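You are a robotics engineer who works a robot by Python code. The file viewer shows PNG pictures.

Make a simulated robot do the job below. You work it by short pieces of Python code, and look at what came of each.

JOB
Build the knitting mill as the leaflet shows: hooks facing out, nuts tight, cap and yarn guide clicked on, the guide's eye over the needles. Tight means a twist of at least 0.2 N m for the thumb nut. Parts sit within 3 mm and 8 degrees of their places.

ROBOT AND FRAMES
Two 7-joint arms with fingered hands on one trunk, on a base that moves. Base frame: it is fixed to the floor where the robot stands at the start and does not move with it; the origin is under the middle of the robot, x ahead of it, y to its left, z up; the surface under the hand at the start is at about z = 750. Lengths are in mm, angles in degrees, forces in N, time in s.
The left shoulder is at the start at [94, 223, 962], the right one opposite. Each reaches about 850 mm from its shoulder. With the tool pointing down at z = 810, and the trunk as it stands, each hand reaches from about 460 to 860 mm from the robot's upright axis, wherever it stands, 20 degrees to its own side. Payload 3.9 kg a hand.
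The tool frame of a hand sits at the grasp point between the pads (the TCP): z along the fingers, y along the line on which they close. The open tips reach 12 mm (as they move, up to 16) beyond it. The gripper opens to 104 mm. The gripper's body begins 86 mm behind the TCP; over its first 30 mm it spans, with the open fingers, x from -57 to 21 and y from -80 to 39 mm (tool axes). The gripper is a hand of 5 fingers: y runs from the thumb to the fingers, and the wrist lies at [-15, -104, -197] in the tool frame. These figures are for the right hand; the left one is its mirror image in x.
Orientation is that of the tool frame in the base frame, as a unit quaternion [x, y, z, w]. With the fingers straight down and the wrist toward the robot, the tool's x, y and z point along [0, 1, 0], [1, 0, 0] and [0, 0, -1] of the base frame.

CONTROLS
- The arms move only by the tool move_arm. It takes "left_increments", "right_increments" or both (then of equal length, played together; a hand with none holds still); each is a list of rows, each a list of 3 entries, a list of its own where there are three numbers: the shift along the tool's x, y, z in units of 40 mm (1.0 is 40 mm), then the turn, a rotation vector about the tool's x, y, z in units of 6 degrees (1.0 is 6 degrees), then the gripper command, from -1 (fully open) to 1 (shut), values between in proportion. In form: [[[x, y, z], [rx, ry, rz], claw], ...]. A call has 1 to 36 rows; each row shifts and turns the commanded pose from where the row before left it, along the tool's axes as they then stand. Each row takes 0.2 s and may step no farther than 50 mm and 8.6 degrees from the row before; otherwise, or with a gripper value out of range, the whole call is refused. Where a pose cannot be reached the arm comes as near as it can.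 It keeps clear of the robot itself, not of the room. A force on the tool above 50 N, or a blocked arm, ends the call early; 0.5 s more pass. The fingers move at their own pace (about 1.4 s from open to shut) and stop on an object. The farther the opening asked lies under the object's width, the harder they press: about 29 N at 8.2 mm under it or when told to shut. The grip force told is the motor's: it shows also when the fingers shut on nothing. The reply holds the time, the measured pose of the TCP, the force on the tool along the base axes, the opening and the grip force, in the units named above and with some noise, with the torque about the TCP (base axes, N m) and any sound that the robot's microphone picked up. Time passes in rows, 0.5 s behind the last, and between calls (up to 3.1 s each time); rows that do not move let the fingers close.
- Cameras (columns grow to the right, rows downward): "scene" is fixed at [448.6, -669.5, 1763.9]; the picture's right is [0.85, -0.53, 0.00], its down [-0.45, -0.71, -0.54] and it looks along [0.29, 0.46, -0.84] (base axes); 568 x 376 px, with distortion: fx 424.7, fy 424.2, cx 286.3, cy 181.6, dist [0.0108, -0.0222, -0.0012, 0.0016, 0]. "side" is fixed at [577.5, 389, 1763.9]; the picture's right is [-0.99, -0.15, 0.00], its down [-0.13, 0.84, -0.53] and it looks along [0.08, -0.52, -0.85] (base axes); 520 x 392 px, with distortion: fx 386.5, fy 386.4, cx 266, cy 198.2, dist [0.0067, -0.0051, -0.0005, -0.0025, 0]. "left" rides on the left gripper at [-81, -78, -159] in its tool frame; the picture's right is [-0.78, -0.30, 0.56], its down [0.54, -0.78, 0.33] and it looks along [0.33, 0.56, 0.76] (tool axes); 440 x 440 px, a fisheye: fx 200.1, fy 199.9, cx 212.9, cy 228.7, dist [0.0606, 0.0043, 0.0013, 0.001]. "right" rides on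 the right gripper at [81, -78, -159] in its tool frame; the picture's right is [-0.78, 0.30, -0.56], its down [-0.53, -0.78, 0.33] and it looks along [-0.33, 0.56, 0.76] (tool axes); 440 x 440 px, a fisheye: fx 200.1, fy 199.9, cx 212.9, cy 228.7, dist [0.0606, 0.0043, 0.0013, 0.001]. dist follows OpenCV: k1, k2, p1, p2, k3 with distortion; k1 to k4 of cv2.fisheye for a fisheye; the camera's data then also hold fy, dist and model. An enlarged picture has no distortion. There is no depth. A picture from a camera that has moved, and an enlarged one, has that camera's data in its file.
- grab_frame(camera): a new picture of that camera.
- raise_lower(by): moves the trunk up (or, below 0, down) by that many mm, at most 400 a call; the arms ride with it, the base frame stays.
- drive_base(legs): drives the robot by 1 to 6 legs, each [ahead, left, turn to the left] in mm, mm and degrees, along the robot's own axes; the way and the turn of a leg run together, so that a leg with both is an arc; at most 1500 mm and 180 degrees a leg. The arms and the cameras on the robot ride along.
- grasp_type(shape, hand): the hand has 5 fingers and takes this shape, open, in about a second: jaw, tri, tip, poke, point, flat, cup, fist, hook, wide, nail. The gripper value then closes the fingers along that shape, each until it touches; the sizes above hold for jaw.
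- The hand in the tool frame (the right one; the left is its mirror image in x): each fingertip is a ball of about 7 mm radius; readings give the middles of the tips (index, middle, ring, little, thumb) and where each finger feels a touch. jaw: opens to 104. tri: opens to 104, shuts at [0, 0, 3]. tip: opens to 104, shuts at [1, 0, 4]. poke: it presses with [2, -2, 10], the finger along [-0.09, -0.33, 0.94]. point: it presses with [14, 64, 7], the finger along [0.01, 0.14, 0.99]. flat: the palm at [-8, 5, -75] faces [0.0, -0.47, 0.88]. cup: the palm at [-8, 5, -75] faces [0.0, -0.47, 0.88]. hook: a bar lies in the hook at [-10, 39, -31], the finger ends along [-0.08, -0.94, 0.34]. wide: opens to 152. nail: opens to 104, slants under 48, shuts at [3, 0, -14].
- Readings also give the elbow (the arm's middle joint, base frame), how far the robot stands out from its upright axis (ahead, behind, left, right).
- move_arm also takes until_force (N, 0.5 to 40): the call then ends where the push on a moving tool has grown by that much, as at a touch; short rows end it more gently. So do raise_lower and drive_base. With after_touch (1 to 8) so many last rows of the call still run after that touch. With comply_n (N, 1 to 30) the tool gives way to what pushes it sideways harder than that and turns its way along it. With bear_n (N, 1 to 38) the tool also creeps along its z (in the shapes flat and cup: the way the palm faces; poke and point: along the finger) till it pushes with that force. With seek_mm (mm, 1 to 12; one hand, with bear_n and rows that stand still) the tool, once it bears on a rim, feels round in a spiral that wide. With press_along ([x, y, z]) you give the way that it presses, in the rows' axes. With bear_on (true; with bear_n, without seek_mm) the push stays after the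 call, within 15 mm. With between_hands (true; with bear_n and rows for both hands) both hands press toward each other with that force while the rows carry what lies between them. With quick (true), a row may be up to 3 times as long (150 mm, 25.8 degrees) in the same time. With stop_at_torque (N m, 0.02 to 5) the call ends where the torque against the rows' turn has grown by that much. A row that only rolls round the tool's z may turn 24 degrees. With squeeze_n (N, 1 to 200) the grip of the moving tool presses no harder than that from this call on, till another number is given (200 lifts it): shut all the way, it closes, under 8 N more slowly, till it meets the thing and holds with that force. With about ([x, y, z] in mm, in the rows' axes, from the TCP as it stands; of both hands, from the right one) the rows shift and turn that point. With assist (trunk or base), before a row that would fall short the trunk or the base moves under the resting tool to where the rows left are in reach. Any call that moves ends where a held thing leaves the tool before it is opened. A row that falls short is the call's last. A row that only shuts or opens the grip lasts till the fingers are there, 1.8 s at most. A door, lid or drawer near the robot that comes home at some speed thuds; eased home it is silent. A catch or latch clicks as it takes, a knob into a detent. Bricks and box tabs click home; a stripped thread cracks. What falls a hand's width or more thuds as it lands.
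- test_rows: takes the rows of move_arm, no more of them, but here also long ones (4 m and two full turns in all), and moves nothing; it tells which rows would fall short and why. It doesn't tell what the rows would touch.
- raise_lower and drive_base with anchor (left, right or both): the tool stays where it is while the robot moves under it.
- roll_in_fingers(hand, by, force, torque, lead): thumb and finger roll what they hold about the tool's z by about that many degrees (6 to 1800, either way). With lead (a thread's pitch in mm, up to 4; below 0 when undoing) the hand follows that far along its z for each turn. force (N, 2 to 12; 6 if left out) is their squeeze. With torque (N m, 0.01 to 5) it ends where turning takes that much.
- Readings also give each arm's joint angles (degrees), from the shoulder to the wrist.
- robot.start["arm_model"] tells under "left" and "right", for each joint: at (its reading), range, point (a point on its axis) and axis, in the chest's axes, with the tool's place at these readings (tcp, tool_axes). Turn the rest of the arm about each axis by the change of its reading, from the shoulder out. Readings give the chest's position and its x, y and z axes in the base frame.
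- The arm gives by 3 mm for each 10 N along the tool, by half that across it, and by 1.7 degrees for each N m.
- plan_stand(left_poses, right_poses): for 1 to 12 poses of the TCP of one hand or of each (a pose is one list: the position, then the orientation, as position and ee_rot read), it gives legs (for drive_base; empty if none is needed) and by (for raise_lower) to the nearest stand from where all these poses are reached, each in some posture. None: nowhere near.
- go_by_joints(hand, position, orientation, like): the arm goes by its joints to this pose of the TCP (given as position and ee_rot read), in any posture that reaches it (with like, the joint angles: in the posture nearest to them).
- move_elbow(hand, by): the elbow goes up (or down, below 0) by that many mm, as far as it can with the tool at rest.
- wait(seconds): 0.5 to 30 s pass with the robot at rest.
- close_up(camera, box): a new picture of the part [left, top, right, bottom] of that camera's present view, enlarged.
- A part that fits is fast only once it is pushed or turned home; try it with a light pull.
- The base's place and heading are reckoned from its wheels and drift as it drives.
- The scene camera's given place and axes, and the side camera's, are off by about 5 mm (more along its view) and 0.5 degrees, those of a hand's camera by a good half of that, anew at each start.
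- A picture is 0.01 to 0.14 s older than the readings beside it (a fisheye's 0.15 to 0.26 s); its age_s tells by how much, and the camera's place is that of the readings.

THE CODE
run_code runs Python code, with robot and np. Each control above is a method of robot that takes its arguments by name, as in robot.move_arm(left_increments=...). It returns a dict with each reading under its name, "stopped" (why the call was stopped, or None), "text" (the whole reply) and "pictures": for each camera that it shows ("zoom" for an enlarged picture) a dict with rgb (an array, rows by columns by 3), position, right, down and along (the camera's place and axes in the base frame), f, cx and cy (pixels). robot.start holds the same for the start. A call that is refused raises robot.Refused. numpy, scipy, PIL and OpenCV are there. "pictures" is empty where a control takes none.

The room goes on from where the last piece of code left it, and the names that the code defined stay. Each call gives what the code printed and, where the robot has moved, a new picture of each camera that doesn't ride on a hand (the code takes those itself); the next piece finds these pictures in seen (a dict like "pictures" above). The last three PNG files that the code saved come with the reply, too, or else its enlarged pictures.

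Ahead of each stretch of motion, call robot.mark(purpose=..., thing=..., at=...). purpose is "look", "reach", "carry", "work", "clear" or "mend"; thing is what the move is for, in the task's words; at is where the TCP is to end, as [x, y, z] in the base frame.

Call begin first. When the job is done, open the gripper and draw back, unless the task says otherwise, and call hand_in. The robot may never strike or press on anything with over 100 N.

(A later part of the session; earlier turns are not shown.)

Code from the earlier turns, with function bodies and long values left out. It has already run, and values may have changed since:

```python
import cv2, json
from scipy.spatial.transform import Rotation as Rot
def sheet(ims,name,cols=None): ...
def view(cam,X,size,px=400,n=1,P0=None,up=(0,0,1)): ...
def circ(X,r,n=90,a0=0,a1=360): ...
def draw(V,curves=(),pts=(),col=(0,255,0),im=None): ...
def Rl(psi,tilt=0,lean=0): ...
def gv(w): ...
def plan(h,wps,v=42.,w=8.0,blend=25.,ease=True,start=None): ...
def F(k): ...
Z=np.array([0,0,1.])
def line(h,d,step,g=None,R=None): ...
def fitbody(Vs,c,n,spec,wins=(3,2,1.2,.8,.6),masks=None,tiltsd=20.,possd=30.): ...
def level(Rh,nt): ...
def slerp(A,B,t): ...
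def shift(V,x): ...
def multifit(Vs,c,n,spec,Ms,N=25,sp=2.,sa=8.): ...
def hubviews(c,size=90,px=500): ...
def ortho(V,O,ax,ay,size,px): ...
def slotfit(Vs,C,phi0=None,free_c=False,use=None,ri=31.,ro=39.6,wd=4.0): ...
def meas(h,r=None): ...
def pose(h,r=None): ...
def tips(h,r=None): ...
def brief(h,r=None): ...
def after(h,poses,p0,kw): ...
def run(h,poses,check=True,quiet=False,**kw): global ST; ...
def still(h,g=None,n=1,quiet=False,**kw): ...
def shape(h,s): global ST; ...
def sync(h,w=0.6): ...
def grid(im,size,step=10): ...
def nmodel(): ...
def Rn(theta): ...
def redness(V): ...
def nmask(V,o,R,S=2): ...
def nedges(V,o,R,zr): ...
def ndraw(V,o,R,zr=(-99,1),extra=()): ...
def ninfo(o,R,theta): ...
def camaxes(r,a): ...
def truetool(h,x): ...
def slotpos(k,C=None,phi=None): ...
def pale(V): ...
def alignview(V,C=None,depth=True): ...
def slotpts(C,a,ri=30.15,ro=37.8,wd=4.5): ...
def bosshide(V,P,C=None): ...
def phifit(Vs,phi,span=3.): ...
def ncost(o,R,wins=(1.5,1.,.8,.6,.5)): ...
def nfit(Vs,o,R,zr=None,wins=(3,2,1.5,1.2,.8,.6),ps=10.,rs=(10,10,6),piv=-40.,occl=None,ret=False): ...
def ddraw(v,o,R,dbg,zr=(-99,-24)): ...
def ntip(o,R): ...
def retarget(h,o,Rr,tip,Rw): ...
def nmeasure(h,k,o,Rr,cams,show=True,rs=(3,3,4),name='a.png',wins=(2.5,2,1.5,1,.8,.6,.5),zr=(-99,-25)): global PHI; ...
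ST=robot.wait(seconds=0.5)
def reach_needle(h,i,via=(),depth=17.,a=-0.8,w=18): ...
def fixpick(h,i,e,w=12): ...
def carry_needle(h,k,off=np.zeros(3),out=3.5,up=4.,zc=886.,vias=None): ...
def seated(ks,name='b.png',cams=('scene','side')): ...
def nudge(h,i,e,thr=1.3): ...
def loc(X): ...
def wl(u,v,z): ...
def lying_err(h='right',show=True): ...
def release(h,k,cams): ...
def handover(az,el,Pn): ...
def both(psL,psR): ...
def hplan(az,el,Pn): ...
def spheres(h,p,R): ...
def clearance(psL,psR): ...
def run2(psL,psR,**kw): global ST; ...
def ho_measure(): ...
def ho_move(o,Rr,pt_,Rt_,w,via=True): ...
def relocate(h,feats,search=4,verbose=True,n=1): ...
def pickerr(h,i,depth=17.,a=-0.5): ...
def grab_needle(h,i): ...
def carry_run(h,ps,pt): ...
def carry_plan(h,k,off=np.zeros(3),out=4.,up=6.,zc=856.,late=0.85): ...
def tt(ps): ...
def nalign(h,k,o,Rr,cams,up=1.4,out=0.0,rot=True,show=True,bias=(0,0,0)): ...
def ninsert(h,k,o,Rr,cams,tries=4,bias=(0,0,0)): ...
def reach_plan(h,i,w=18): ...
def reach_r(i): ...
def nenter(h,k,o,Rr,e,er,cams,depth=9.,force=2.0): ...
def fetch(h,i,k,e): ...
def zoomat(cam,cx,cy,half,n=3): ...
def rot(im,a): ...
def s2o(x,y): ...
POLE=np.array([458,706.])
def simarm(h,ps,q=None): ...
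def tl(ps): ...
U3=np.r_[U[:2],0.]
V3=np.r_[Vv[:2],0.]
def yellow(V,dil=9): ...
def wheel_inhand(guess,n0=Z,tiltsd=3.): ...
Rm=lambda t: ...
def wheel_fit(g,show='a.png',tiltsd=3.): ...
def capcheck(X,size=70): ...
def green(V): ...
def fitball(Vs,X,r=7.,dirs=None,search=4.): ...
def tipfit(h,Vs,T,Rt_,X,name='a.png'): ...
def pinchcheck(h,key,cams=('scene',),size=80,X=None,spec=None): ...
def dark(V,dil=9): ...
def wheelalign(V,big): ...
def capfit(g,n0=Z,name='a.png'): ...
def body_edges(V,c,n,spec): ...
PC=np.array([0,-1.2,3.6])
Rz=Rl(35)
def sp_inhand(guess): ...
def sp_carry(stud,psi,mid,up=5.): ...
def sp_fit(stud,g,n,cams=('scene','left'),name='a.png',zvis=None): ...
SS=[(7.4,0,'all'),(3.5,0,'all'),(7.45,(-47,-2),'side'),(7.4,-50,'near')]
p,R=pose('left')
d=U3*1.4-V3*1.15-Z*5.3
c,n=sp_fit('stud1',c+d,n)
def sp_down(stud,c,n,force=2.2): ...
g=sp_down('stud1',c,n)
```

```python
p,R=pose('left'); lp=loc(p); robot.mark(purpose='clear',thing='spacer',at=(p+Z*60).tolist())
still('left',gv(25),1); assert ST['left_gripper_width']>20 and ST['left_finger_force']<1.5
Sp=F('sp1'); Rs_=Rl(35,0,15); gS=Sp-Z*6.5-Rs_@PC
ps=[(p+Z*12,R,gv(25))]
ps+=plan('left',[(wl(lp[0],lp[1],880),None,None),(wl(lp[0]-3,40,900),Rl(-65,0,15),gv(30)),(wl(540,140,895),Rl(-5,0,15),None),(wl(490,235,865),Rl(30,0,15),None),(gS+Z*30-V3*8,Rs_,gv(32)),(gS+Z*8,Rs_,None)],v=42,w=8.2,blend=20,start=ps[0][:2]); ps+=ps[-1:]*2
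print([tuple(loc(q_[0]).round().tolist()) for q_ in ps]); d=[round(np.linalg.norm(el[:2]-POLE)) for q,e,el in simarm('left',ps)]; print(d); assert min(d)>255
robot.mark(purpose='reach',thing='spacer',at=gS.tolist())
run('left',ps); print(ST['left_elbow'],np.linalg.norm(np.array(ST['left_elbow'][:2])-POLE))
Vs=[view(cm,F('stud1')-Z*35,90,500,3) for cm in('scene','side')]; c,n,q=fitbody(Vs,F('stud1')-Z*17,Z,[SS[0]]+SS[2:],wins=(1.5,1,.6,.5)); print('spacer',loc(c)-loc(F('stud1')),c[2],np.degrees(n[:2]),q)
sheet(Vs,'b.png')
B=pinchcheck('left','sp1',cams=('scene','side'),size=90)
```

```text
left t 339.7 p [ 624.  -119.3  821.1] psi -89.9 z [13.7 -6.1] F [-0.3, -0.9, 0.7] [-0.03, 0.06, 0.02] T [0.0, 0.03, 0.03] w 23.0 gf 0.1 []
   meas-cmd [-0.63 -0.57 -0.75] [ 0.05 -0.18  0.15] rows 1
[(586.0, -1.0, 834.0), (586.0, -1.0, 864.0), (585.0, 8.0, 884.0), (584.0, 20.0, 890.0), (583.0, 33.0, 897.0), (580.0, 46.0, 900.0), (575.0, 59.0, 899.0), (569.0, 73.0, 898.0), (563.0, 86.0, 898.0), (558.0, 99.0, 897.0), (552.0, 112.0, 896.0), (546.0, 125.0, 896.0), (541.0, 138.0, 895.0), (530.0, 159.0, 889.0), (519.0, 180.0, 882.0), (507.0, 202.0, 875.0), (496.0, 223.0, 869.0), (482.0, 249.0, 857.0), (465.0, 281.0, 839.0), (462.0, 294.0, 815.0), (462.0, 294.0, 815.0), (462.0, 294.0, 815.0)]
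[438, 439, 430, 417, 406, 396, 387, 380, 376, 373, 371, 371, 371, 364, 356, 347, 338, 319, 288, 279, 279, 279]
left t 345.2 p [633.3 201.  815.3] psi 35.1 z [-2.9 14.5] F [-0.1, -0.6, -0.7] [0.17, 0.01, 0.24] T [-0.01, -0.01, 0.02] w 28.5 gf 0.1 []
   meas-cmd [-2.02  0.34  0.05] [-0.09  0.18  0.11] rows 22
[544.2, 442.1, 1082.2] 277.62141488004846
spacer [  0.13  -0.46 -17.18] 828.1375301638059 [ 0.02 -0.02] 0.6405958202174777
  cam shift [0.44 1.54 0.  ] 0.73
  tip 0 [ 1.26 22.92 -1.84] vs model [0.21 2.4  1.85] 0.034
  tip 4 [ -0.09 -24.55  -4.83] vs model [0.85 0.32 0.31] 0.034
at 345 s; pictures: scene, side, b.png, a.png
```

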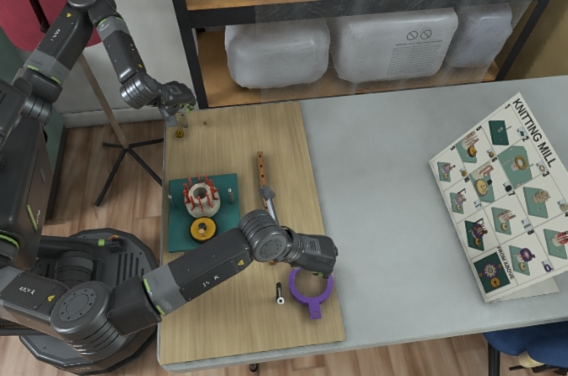

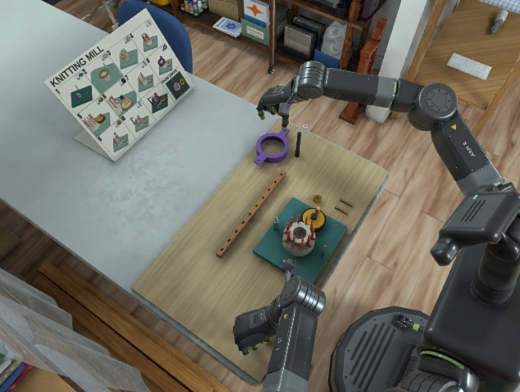

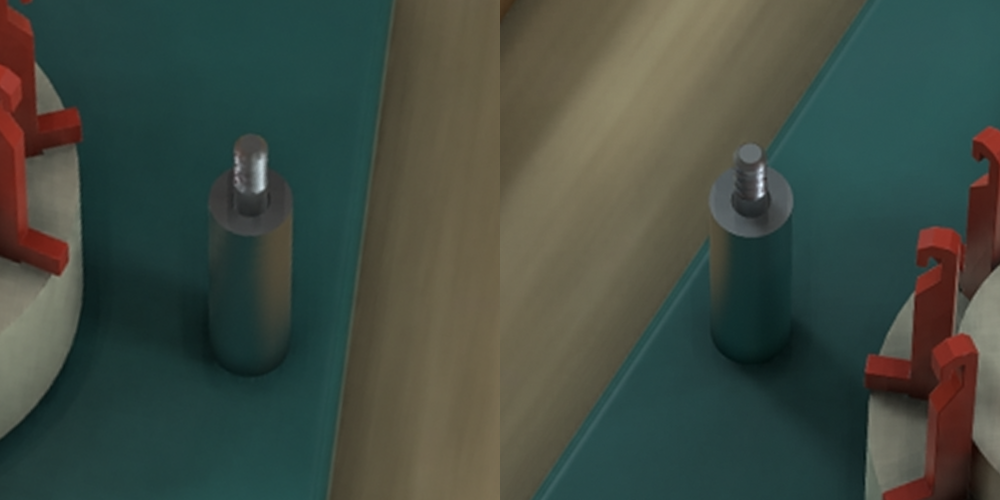

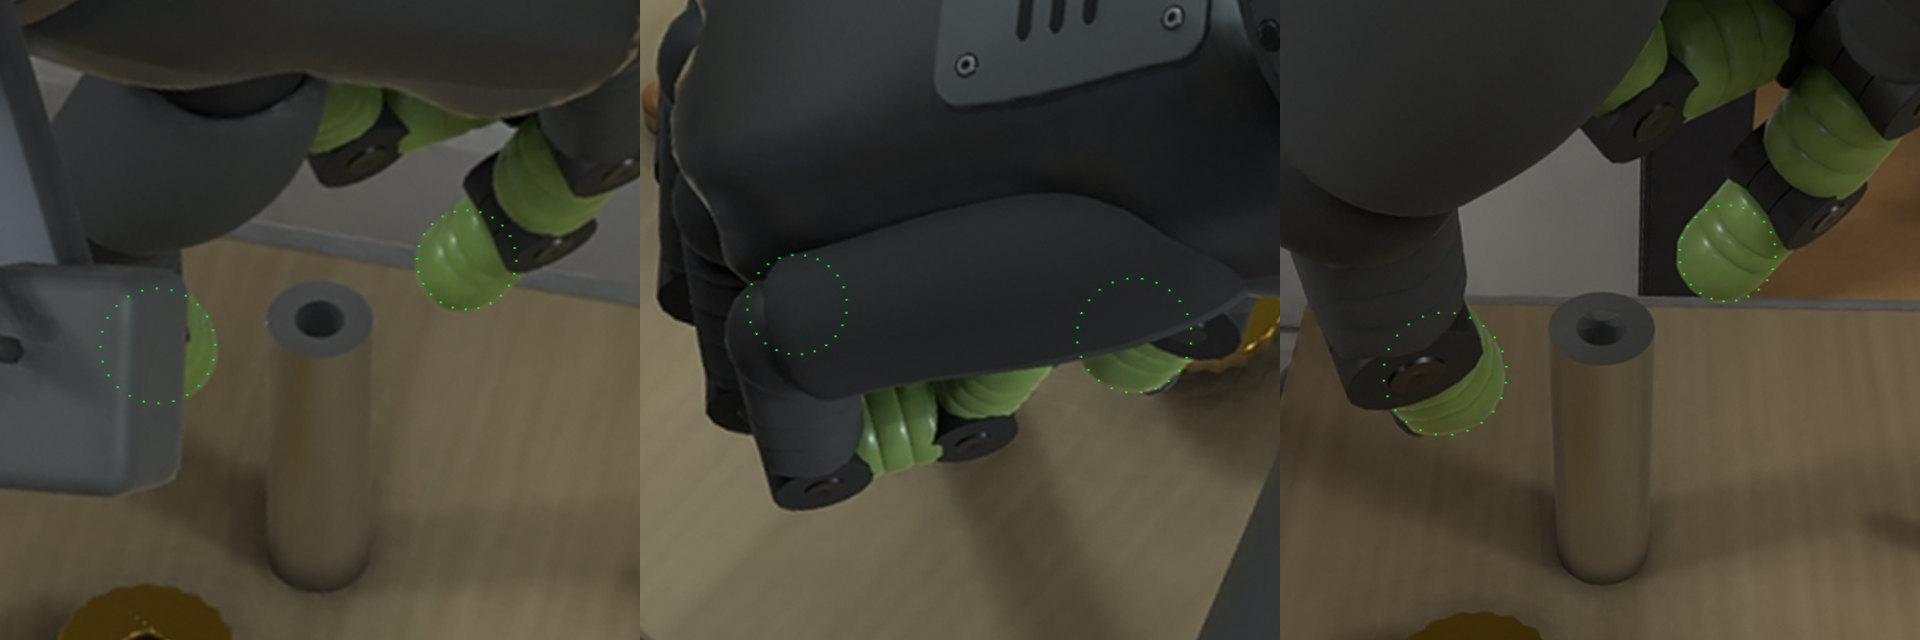

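```python
p,R=pose('left'); d=Rz@np.array([.4,1.2,11.])
run('left',[(p+d*[.8,.8,.6],R,gv(25))]+[(p+d,R,gv(25))]*3)
def centre_err(B,X,Rz):
    a,b=[Rz.T@(t-X) for t in B]; k=(b[2]+.6)-a[2]; a=a+k*np.array([.85,.55,1.])   # slide the index along the hand camera's ray to the thumb's height
    e=np.array([(a[0]+b[0])/2,((a[1]-7)+(b[1]+8))/2-.4,b[2]]); print('  centre err',e); return e
B=pinchcheck('left','sp1',cams=('scene','side'),size=80); e=centre_err(B,Sp,Rz)
if abs(e[0])<1.0 and abs(e[1])<1.8:
    still('left',1.0,1,squeeze_n=6)
    if not ST['stopped']: still('left',1.0,2)
    print(ST['left_fingertips']); ctc,nt=sp_inhand(Sp)
```

```text
left t 346.5 p [634.7 200.9 805.8] psi 35.1 z [-2.9 14.5] F [0.6, 1.2, -0.6] [-0.02, 0.12, -0.02] T [0.0, 0.0, 0.02] w 24.3 gf 0.0 []
   meas-cmd [-1.73 -0.37  1.55] [-0.09  0.18  0.11] rows 4
  cam shift [1.82 1.49 0.  ] 0.75
  tip 0 [ 2.37 21.82 10.16] vs model [0.56 1.31 2.34] 0.034
  tip 4 [ -0.54 -19.49   5.19] vs model [-0.79 -0.41 -1.98] 0.035
  centre err [-0.94  0.06  5.19]
left t 347.8 p [634.7 201.  805.8] psi 35.1 z [-2.9 14.5] F [0.4, -0.2, -1.3] [-0.06, 0.15, 0.07] T [0.0, 0.01, 0.0] w 10.2 gf 5.9 ['left_touch: [[-0.9, 6.8, 3.9], -, -, -, [-0.8, -6.6, 3.5]]']
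   meas-cmd [-1.73 -0.27  1.55] [-0.09  0.18  0.11] rows 1
left t 348.6 p [634.7 201.  805.8] psi 35.1 z [-2.9 14.5] F [-0.1, -0.7, -0.6] [0.31, 0.0, -0.15] T [0.0, 0.01, 0.0] w 9.4 gf 6.5 ['left_touch: [[-1.1, 6.4, 4.5], -, -, -, [-0.7, -8.4, 3.2]]']
   meas-cmd [-1.73 -0.27  1.55] [-0.09  0.18  0.11] rows 2
[[-1.4, 12.7, 3.7], [7.6, -3.7, -57.3], [24.3, -6.0, -64.8], [37.2, -5.6, -70.1], [-0.2, -12.6, 2.5]]
  in hand [-0.11 -1.76 -5.2 ] tilt [2.65 0.59] 0.58
at 349 s; pictures: scene, side, a.png, c.png
```

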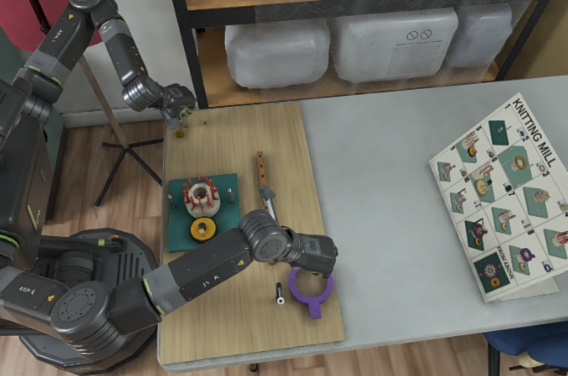

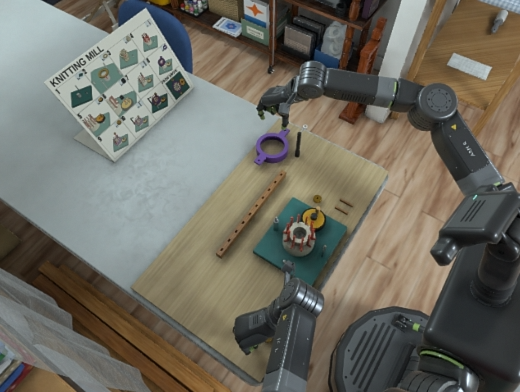

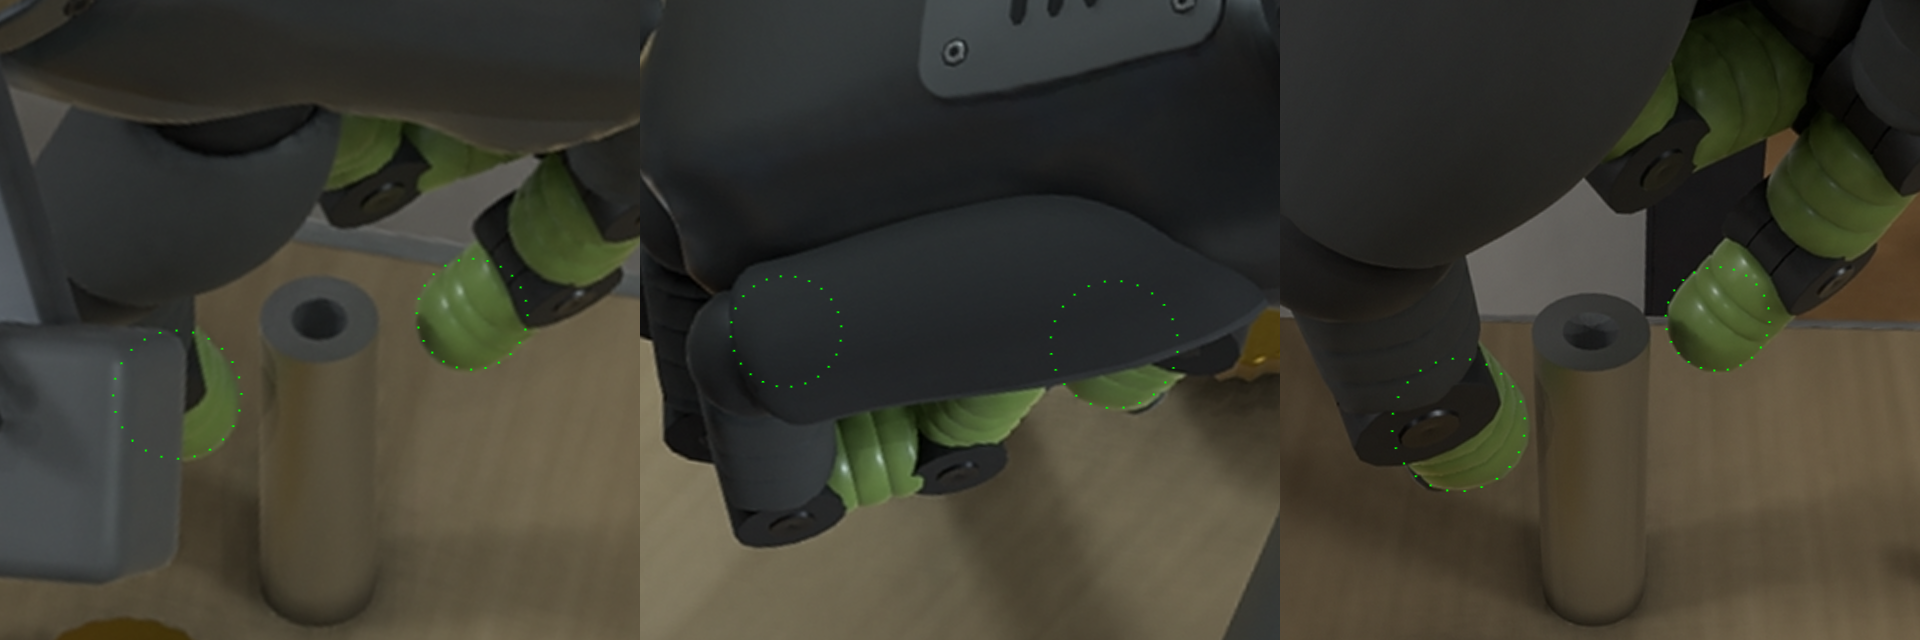

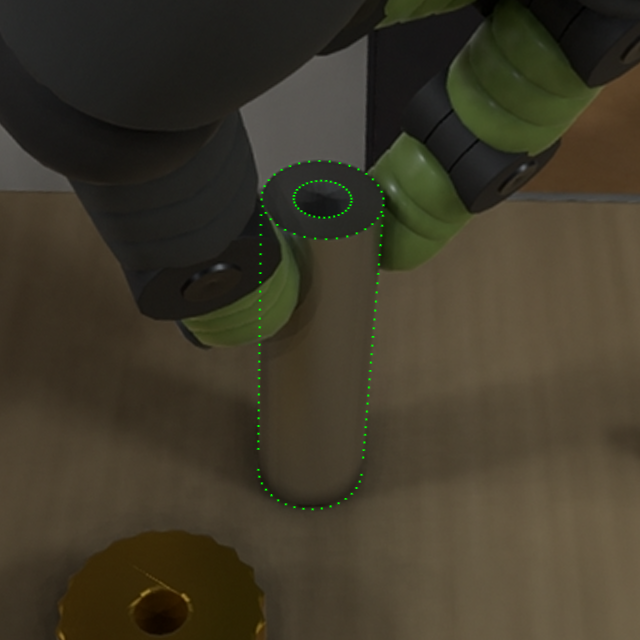

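```python
p,R=pose('left'); lp=loc(p); S=F('stud2'); R0_=Rl(-60,0,15)
n1=R0_@nt; ax=np.cross(n1,Z); R1=Rot.from_rotvec(ax*.7).as_matrix()@R0_
Rm=lambda t:Rl(35-95*t,0,15)
ct=np.array([-.6,-.6,3.5])+R.T@(Z*5.8); pt=S+Z*(50+4)-R1@ct+(R1@nt-Z)*50
ps=line('left',[0,0,14],7)
wp=[(wl(462,275,850),Rm(0),None),(wl(455,170,895),Rm(.2),None),(wl(440,60,906),Rm(.7),None),(pt+Z*9,slerp(Rm(.95),R1,.6),None),(pt,R1,None)]
ps+=plan('left',wp,v=36,w=8.2,blend=20,start=ps[-1][:2]); ps+=ps[-1:]*2
print([tuple(loc(q_[0]).round().tolist()) for q_ in ps]); d=[round(np.linalg.norm(el[:2]-POLE)) for q,e,el in simarm('left',ps)]; print(d)
print(tl(ps+[(pt-Z*36,R1,1.),(pt-Z*72,R1,1.)]))
s=simarm('left',ps+[(pt-Z*36,R1,1.),(pt-Z*72,R1,1.)]); print(s[-1])
```

```text
[(463.0, 295.0, 811.0), (463.0, 295.0, 818.0), (462.0, 282.0, 839.0), (461.0, 256.0, 858.0), (459.0, 227.0, 871.0), (457.0, 195.0, 884.0), (455.0, 167.0, 895.0), (452.0, 149.0, 897.0), (450.0, 131.0, 899.0), (447.0, 114.0, 901.0), (445.0, 96.0, 902.0), (442.0, 78.0, 904.0), (440.0, 60.0, 906.0), (438.0, 42.0, 906.0), (437.0, 25.0, 906.0), (435.0, 7.0, 906.0), (434.0, -1.0, 897.0), (434.0, -1.0, 897.0), (434.0, -1.0, 897.0)]
[279, 278, 287, 304, 322, 341, 358, 361, 365, 368, 372, 376, 380, 385, 391, 397, 398, 398, 398]
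every row is in reach
(array([ 129.68,   30.67, -100.68,  132.05,   65.58,  -59.49,   48.72]), np.float64(0.0158223650316452), array([ 586.22,  310.02, 1073.41]))
at 349 s; pictures: scene, side
```

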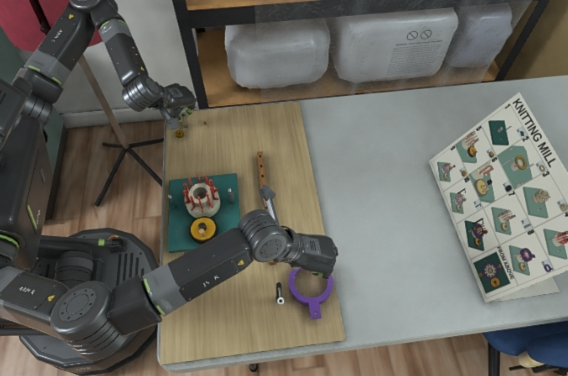

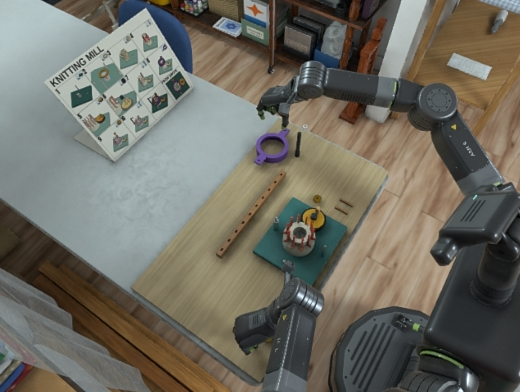

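```python
robot.mark(purpose='carry',thing='spacer',at=(pt-Z*71).tolist())
run('left',ps); print(ST['left_elbow'],ST['left_fingertips'])
xl,_=relocate('left',['wheel','cylon','cap','ring','nutR'],search=4)
pt_,Rt_=truetool('left',xl); g=pt_+Rt_@ctc; n=Rt_@nt; print(loc(g-n*50)-loc(S),np.degrees([n@U3,n@V3]))
c,n=sp_fit('stud2',g,n)
sheet([view('side',S,120,500,1)],'b.png')
```

```text
left t 353.1 p [488.9 -55.1 897.6] psi -59.8 z [14.8 -0.4] F [-0.4, 1.2, -0.2] [0.07, 0.13, -0.57] T [-0.01, -0.03, 0.01] w 8.0 gf 5.5 ['left_touch: [[-0.3, 6.5, 3.9], -, -, -, [-2.3, -7.0, 2.2]]']
   meas-cmd [1.83 0.46 0.52] [-0.13  0.26  0.23] rows 19
[565.0, 323.6, 1111.5] [[-0.5, 11.0, 4.1], [8.5, -2.1, -58.4], [23.9, -4.2, -66.5], [37.2, -5.6, -70.1], [-2.7, -13.0, 2.6]]
reloc ['wheel', 'cap', 'ring', 'nutR'] [ 0.71 -2.42  0.34  0.22 -0.02  0.04] at TCP [ 0.81 -1.83  0.1 ] res 0.7 cam in tool [ -79.66  -77.66 -162.03] [0.33 0.55 0.76]
[ 0.21 -0.87  8.33] [ 0.67 -0.66]
  align scene [-0.43  0.03 -0.  ] 0.45
  align left [-0.07 -0.12  0.04] 0.3
  bottom-stud [ 0.59 -2.57  7.98] tilt [-0.57  1.6 ] 0.33
at 353 s; pictures: scene, side, a.png, b.png
```

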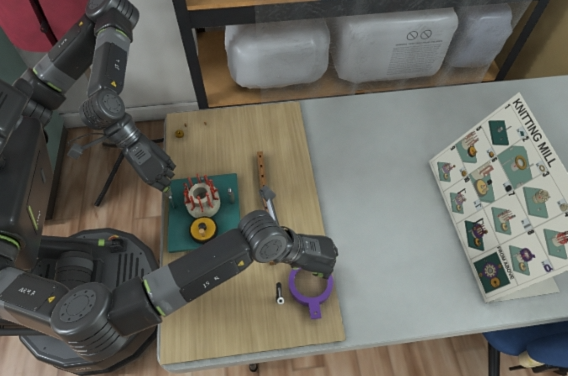

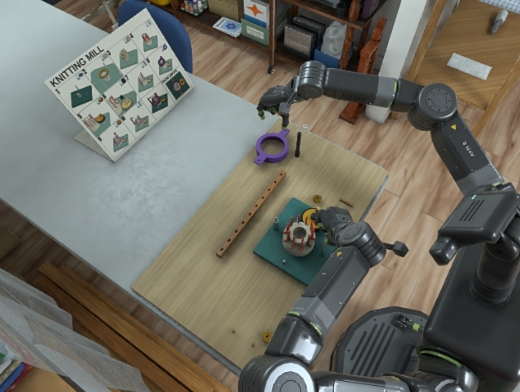

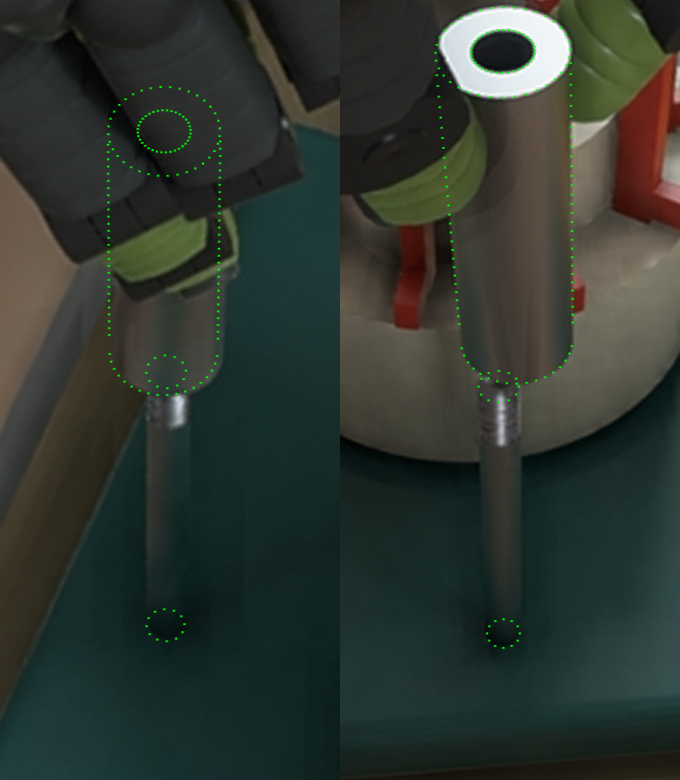

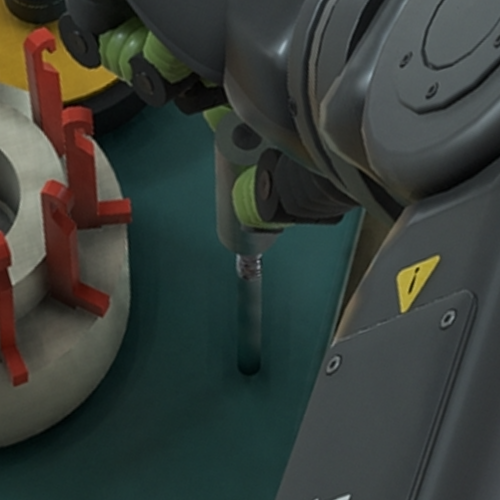

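```python
cams3=('scene','side','left')
c,n=sp_fit('stud2',c+U3*.4,n,cams3,name='b.png')
def sp_align(stud,c,n,up=2.2,k=.8):
    S=F(stud); p,R=pose('left'); dR=Rot.from_rotvec(np.cross(n,Z)*k).as_matrix(); b=c-n*50
    pn=S+Z*up+dR@(p-b); Rn_=dR@R
    run('left',[(p+(pn-p)*[.8,.8,.6],slerp(R,Rn_,.8),1.)]+[(pn,Rn_,1.)]*3,check=False); n2=dR@n; return S+Z*up+n2*50,n2
g,n=sp_align('stud2',c,n)
c,n=sp_fit('stud2',g,n,cams3)
```

```text
align scene [-0.39  0.03 -0.  ] 0.39
  align side [ 0.17 -0.03 -0.  ] 0.44
  align left [-0.11 -0.29  0.05] 0.39
  bottom-stud [ 1.16 -2.44  7.15] tilt [-0.22  1.61] 0.32
left t 354.0 p [487.  -52.6 892.1] psi -59.7 z [15.4  0.8] F [-0.1, 0.3, 0.5] [-0.43, -0.28, -0.5] T [0.01, -0.02, 0.01] w 8.6 gf 5.7 ['left_touch: [[-1.4, 7.4, 3.9], -, -, -, [-2.4, -6.6, 3.7]]']
   meas-cmd [ 0.26  1.24 -0.05] [-0.2   0.01  0.27] rows 4
  align scene [-0.47  0.03 -0.  ] 0.4
  align side [ 0.01 -0.   -0.  ] 0.43
  align left [-0.12  0.02 -0.02] 0.35
  bottom-stud [0.44 1.06 1.29] tilt [-0.13  0.34] 0.35
at 354 s; pictures: scene, side, b.png, a.png
```

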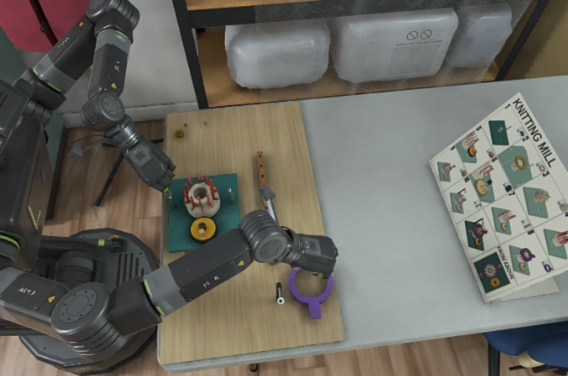

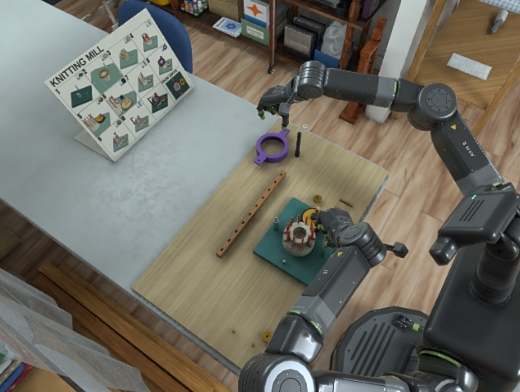

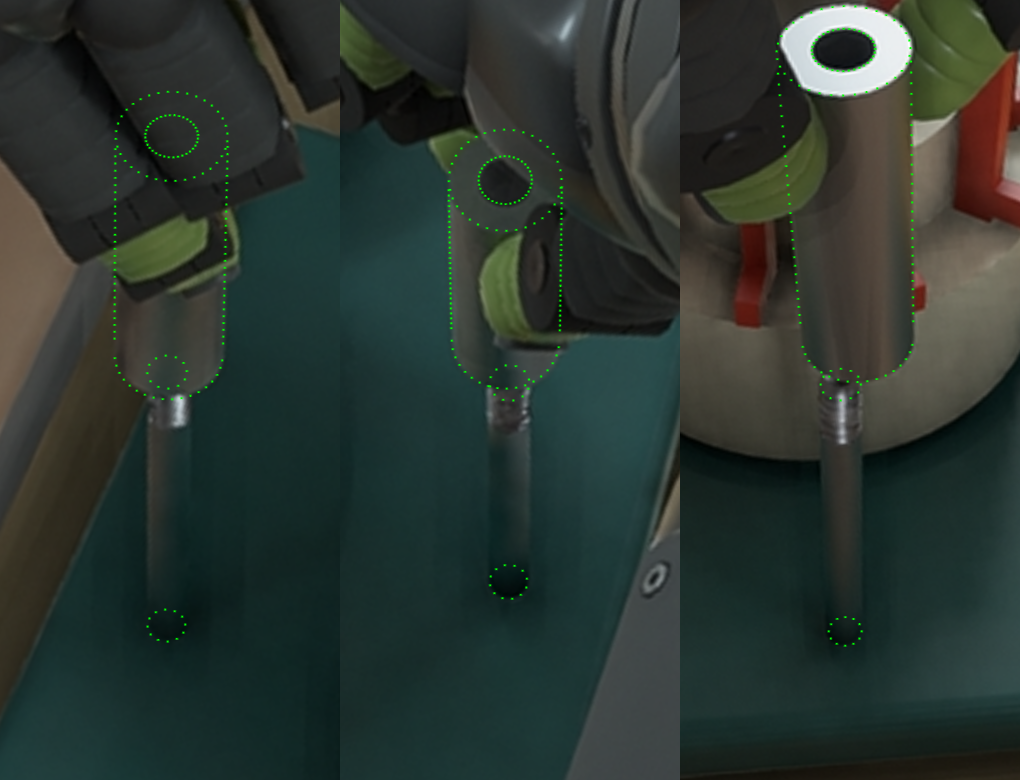

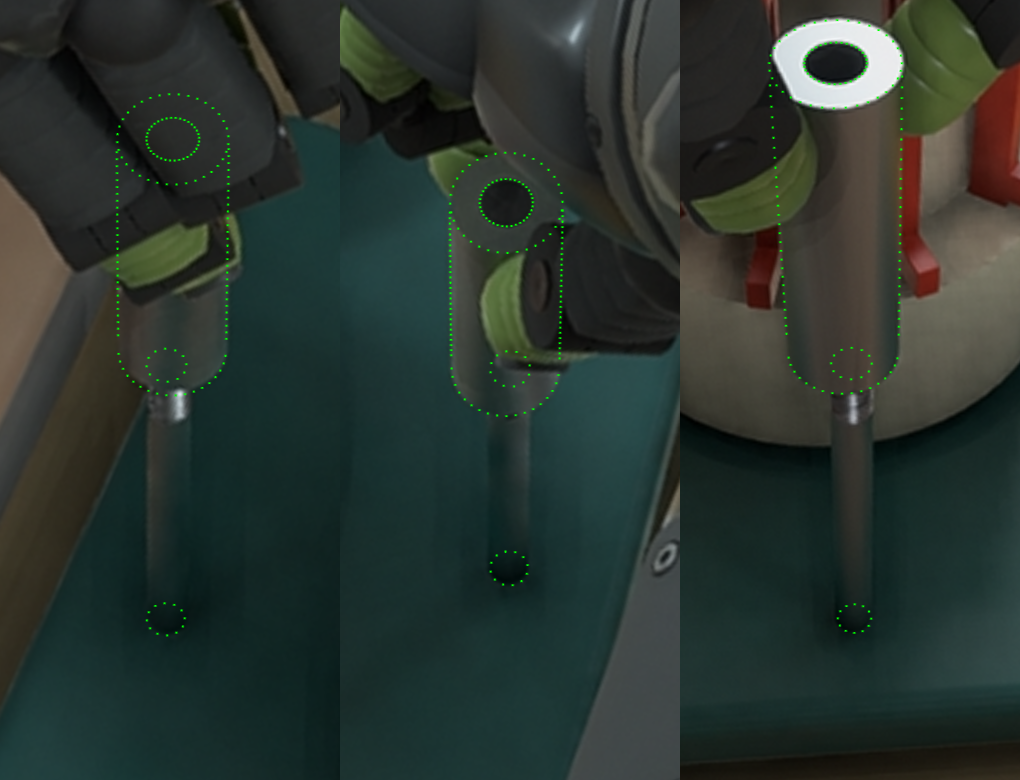

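```python
def sp_down(stud,c,n,force=2.2):
    S=F(stud); p,R=pose('left'); b=c-n*50; lat=-(b-S)*[.9,.9,0]; lat2=-(c-S)*[.9,.9,0]; h=(b-S)[2]; D=h+67.3
    ds=list(np.arange(.3,h+3,1.1))+list(np.arange(h+6,D-3,5))+[D-1.5,D,D+.7]
    ps=[(p+lat+(lat2-lat)*np.clip((d-h-3)/35,0,1)-Z*d,R,1.) for d in ds]
    run('left',ps,until_force=force); dz=(pose('left')[0]-p)[2]; print('dz',dz,'of',-D); return c+pose('left')[0]-p
g=sp_down('stud2',c-U3*.15,n)
sheet([view(cm,F('stud2')-Z*20,130,560,2) for cm in('scene','side','left')],'a.png')
```

```text
left t 356.2 p [486.9 -54.5 878.7] psi -59.7 z [15.4  0.8] F [-0.4, -0.2, -0.3]  T [0.03, -0.02, 0.0] w 9.7 gf 6.2 ['left_touch: [[0.6, 7.7, 3.8], -, -, -, [0.1, -7.0, 3.5]]', 'stopped in row 8 (left hand): FORCE; ']
   meas-cmd [ 0.79  0.17 -0.  ] [-0.2   0.01  0.27] rows 19
dz -13.449083075997692 of -68.5948250587466
at 356 s; pictures: scene, side, a.png
```

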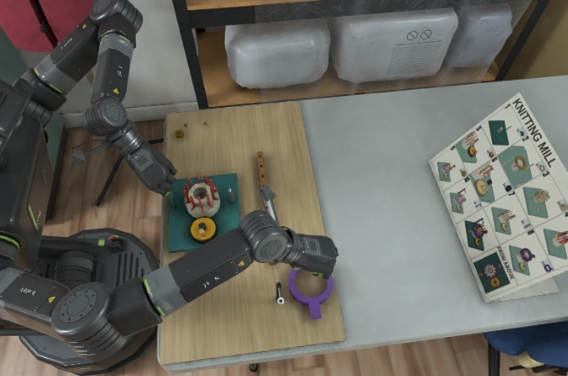

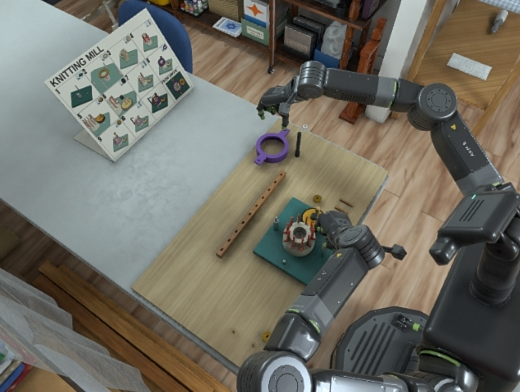

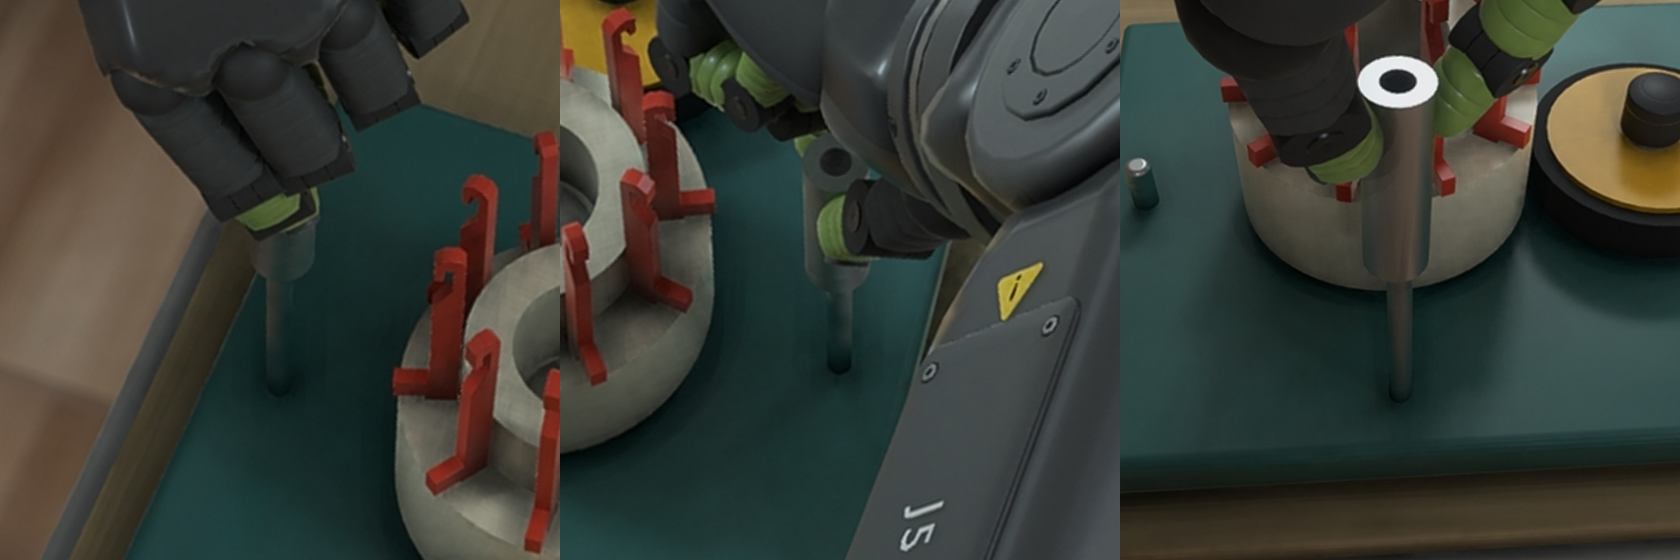

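```python
c,n=sp_fit('stud2',g,n,cams3)
```

```text
align scene [-0.48  0.03 -0.  ] 0.43
  align side [ 0.08 -0.02 -0.  ] 0.47
  align left [-0.04 -0.15  0.06] 0.33
  bottom-stud [  0.6    0.8  -10.72] tilt [ 0.61 -1.08] 0.33
at 356 s; pictures: a.png
```

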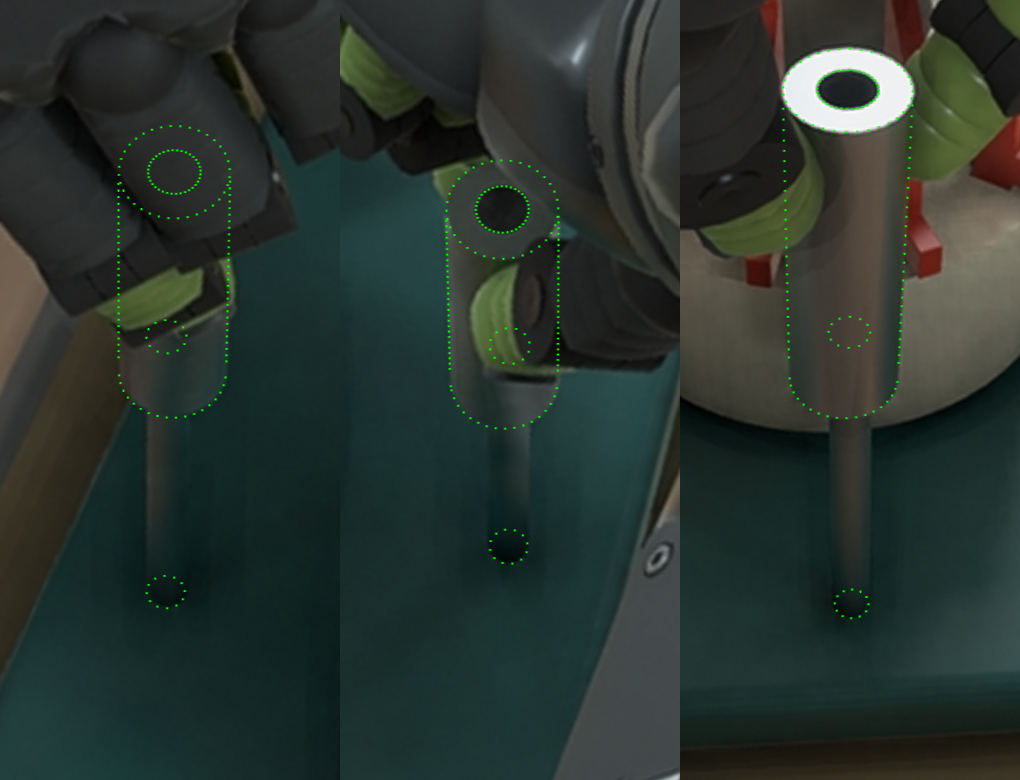

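```python
S=F('stud2'); p,R=pose('left'); b=c-n*50; lat=-(b-S)*[.9,.9,0]; lat2=-(c-S)*[.9,.9,0]; D=(b-S)[2]+67.3
ds=[-.8,-.3,.7,1.8,3]+list(np.arange(7,D-3,5))+[D-1.5,D,D+.7]
ps=[(p+lat+(lat2-lat)*np.clip((d-3)/30,0,1)-Z*d,R,1.) for d in ds]
run('left',ps,until_force=2.5); dz=(pose('left')[0]-p)[2]; print('dz',dz,'of',-D)
sheet([view(cm,F('stud2')-Z*20,130,560,2) for cm in('scene','side','left')],'a.png')
```

```text
left t 357.9 p [485.6 -54.9 876.1] psi -59.7 z [15.4  0.8] F [-0.9, -0.3, -0.4]  T [-0.01, -0.01, -0.01] w 8.4 gf 5.9 ['left_touch: [[-1.8, 7.1, 3.9], -, -, -, [-0.7, -6.8, 3.5]]', 'stopped in row 6 (left hand): FORCE; ']
   meas-cmd [0.28 0.2  0.  ] [-0.2   0.01  0.27] rows 18
dz -2.601696180558747 of -56.578614964021924
at 358 s; pictures: scene, side, a.png
```

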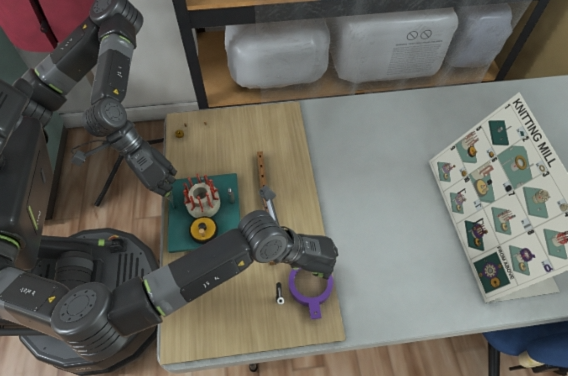

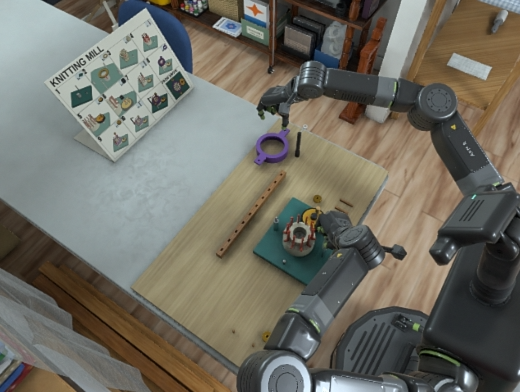

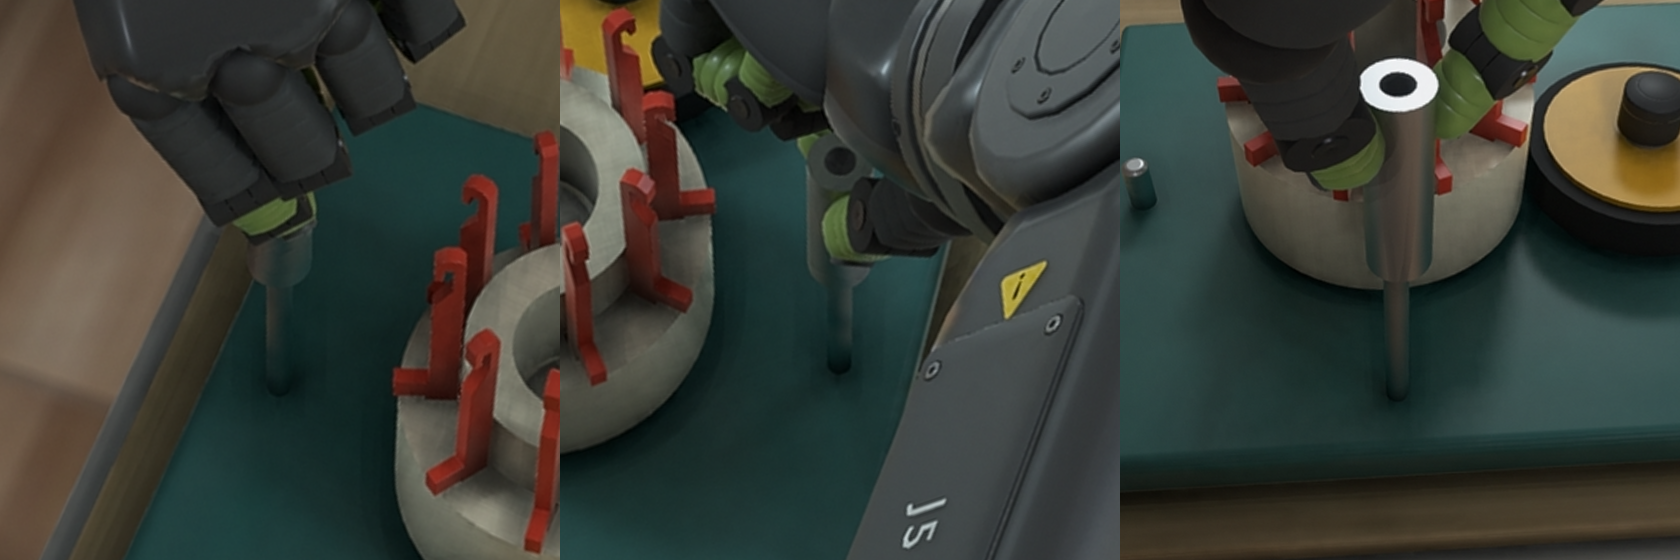

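```python
c,n=sp_fit('stud2',c+lat-Z*.5,n,cams3)
```

```text
align scene [-0.4   0.03 -0.  ] 0.4
  align side [ 0.04 -0.01 -0.  ] 0.46
  align left [ 0.03 -0.22  0.12] 0.4
  bottom-stud [  0.54  -0.82 -11.8 ] tilt [-0.18 -0.18] 0.32
at 358 s; pictures: a.png
```

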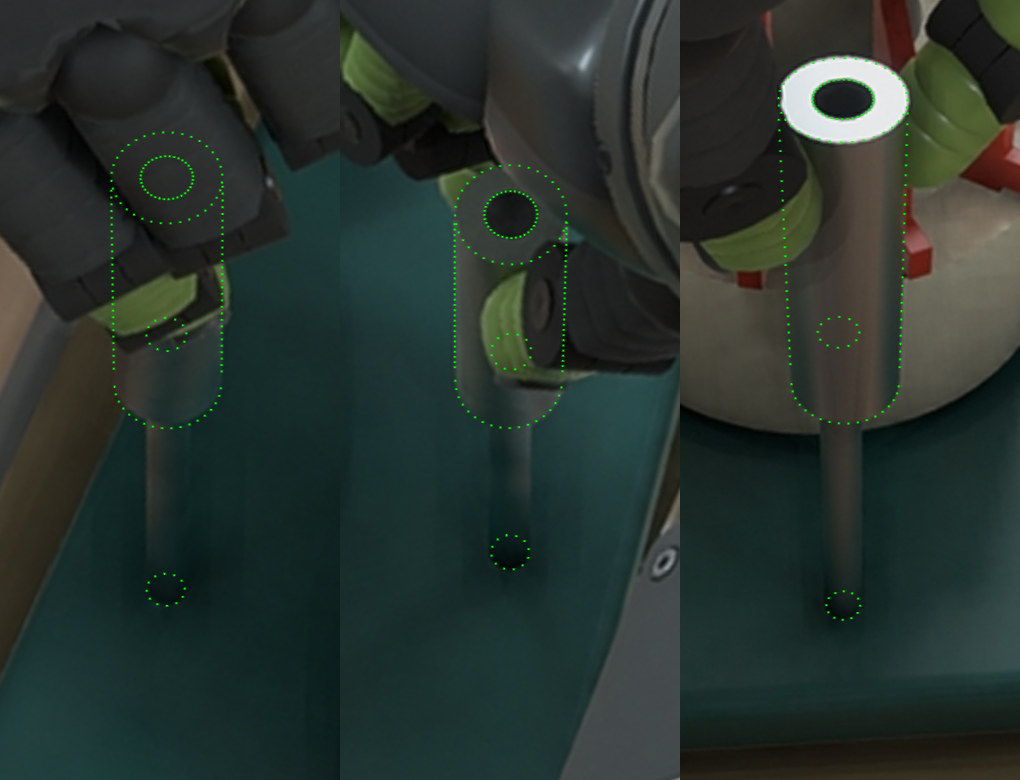

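```python
p,R=pose('left'); b=c-n*50; lat=-U3*.25+V3*.7; D=(b-S)[2]+67.3
wig=[(0,0,-.3),(0,.5,.1),(-.6,.1,.5),(0,-.4,.9),(.6,0,1.3),(0,.3,1.8),(0,0,3)]
ps=[(p+lat+U3*a+V3*b_-Z*d,R,1.) for a,b_,d in wig]+[(p+lat-Z*d,R,1.) for d in list(np.arange(7,D-3,5))+[D-1.5,D,D+.7]]
run('left',ps,until_force=3); dz=(pose('left')[0]-p)[2]; print('dz',dz,'of',-D)
sheet([view(cm,F('stud2')-Z*20,130,560,2) for cm in('scene','side','left')],'a.png')
```

```text
left t 362.2 p [486.9 -54.3 822.7] psi -59.7 z [15.4  0.8] F [0.3, 0.8, -0.3]  T [0.0, -0.01, 0.01] w 8.5 gf 6.2 ['left_touch: [[-1.7, 6.6, 4.7], -, -, -, [-1.3, -6.6, 3.0]]']
   meas-cmd [1.51 0.06 2.8 ] [-0.2   0.01  0.27] rows 20
dz -56.19554681852094 of -55.495546818520936
at 362 s; pictures: scene, side, a.png
```

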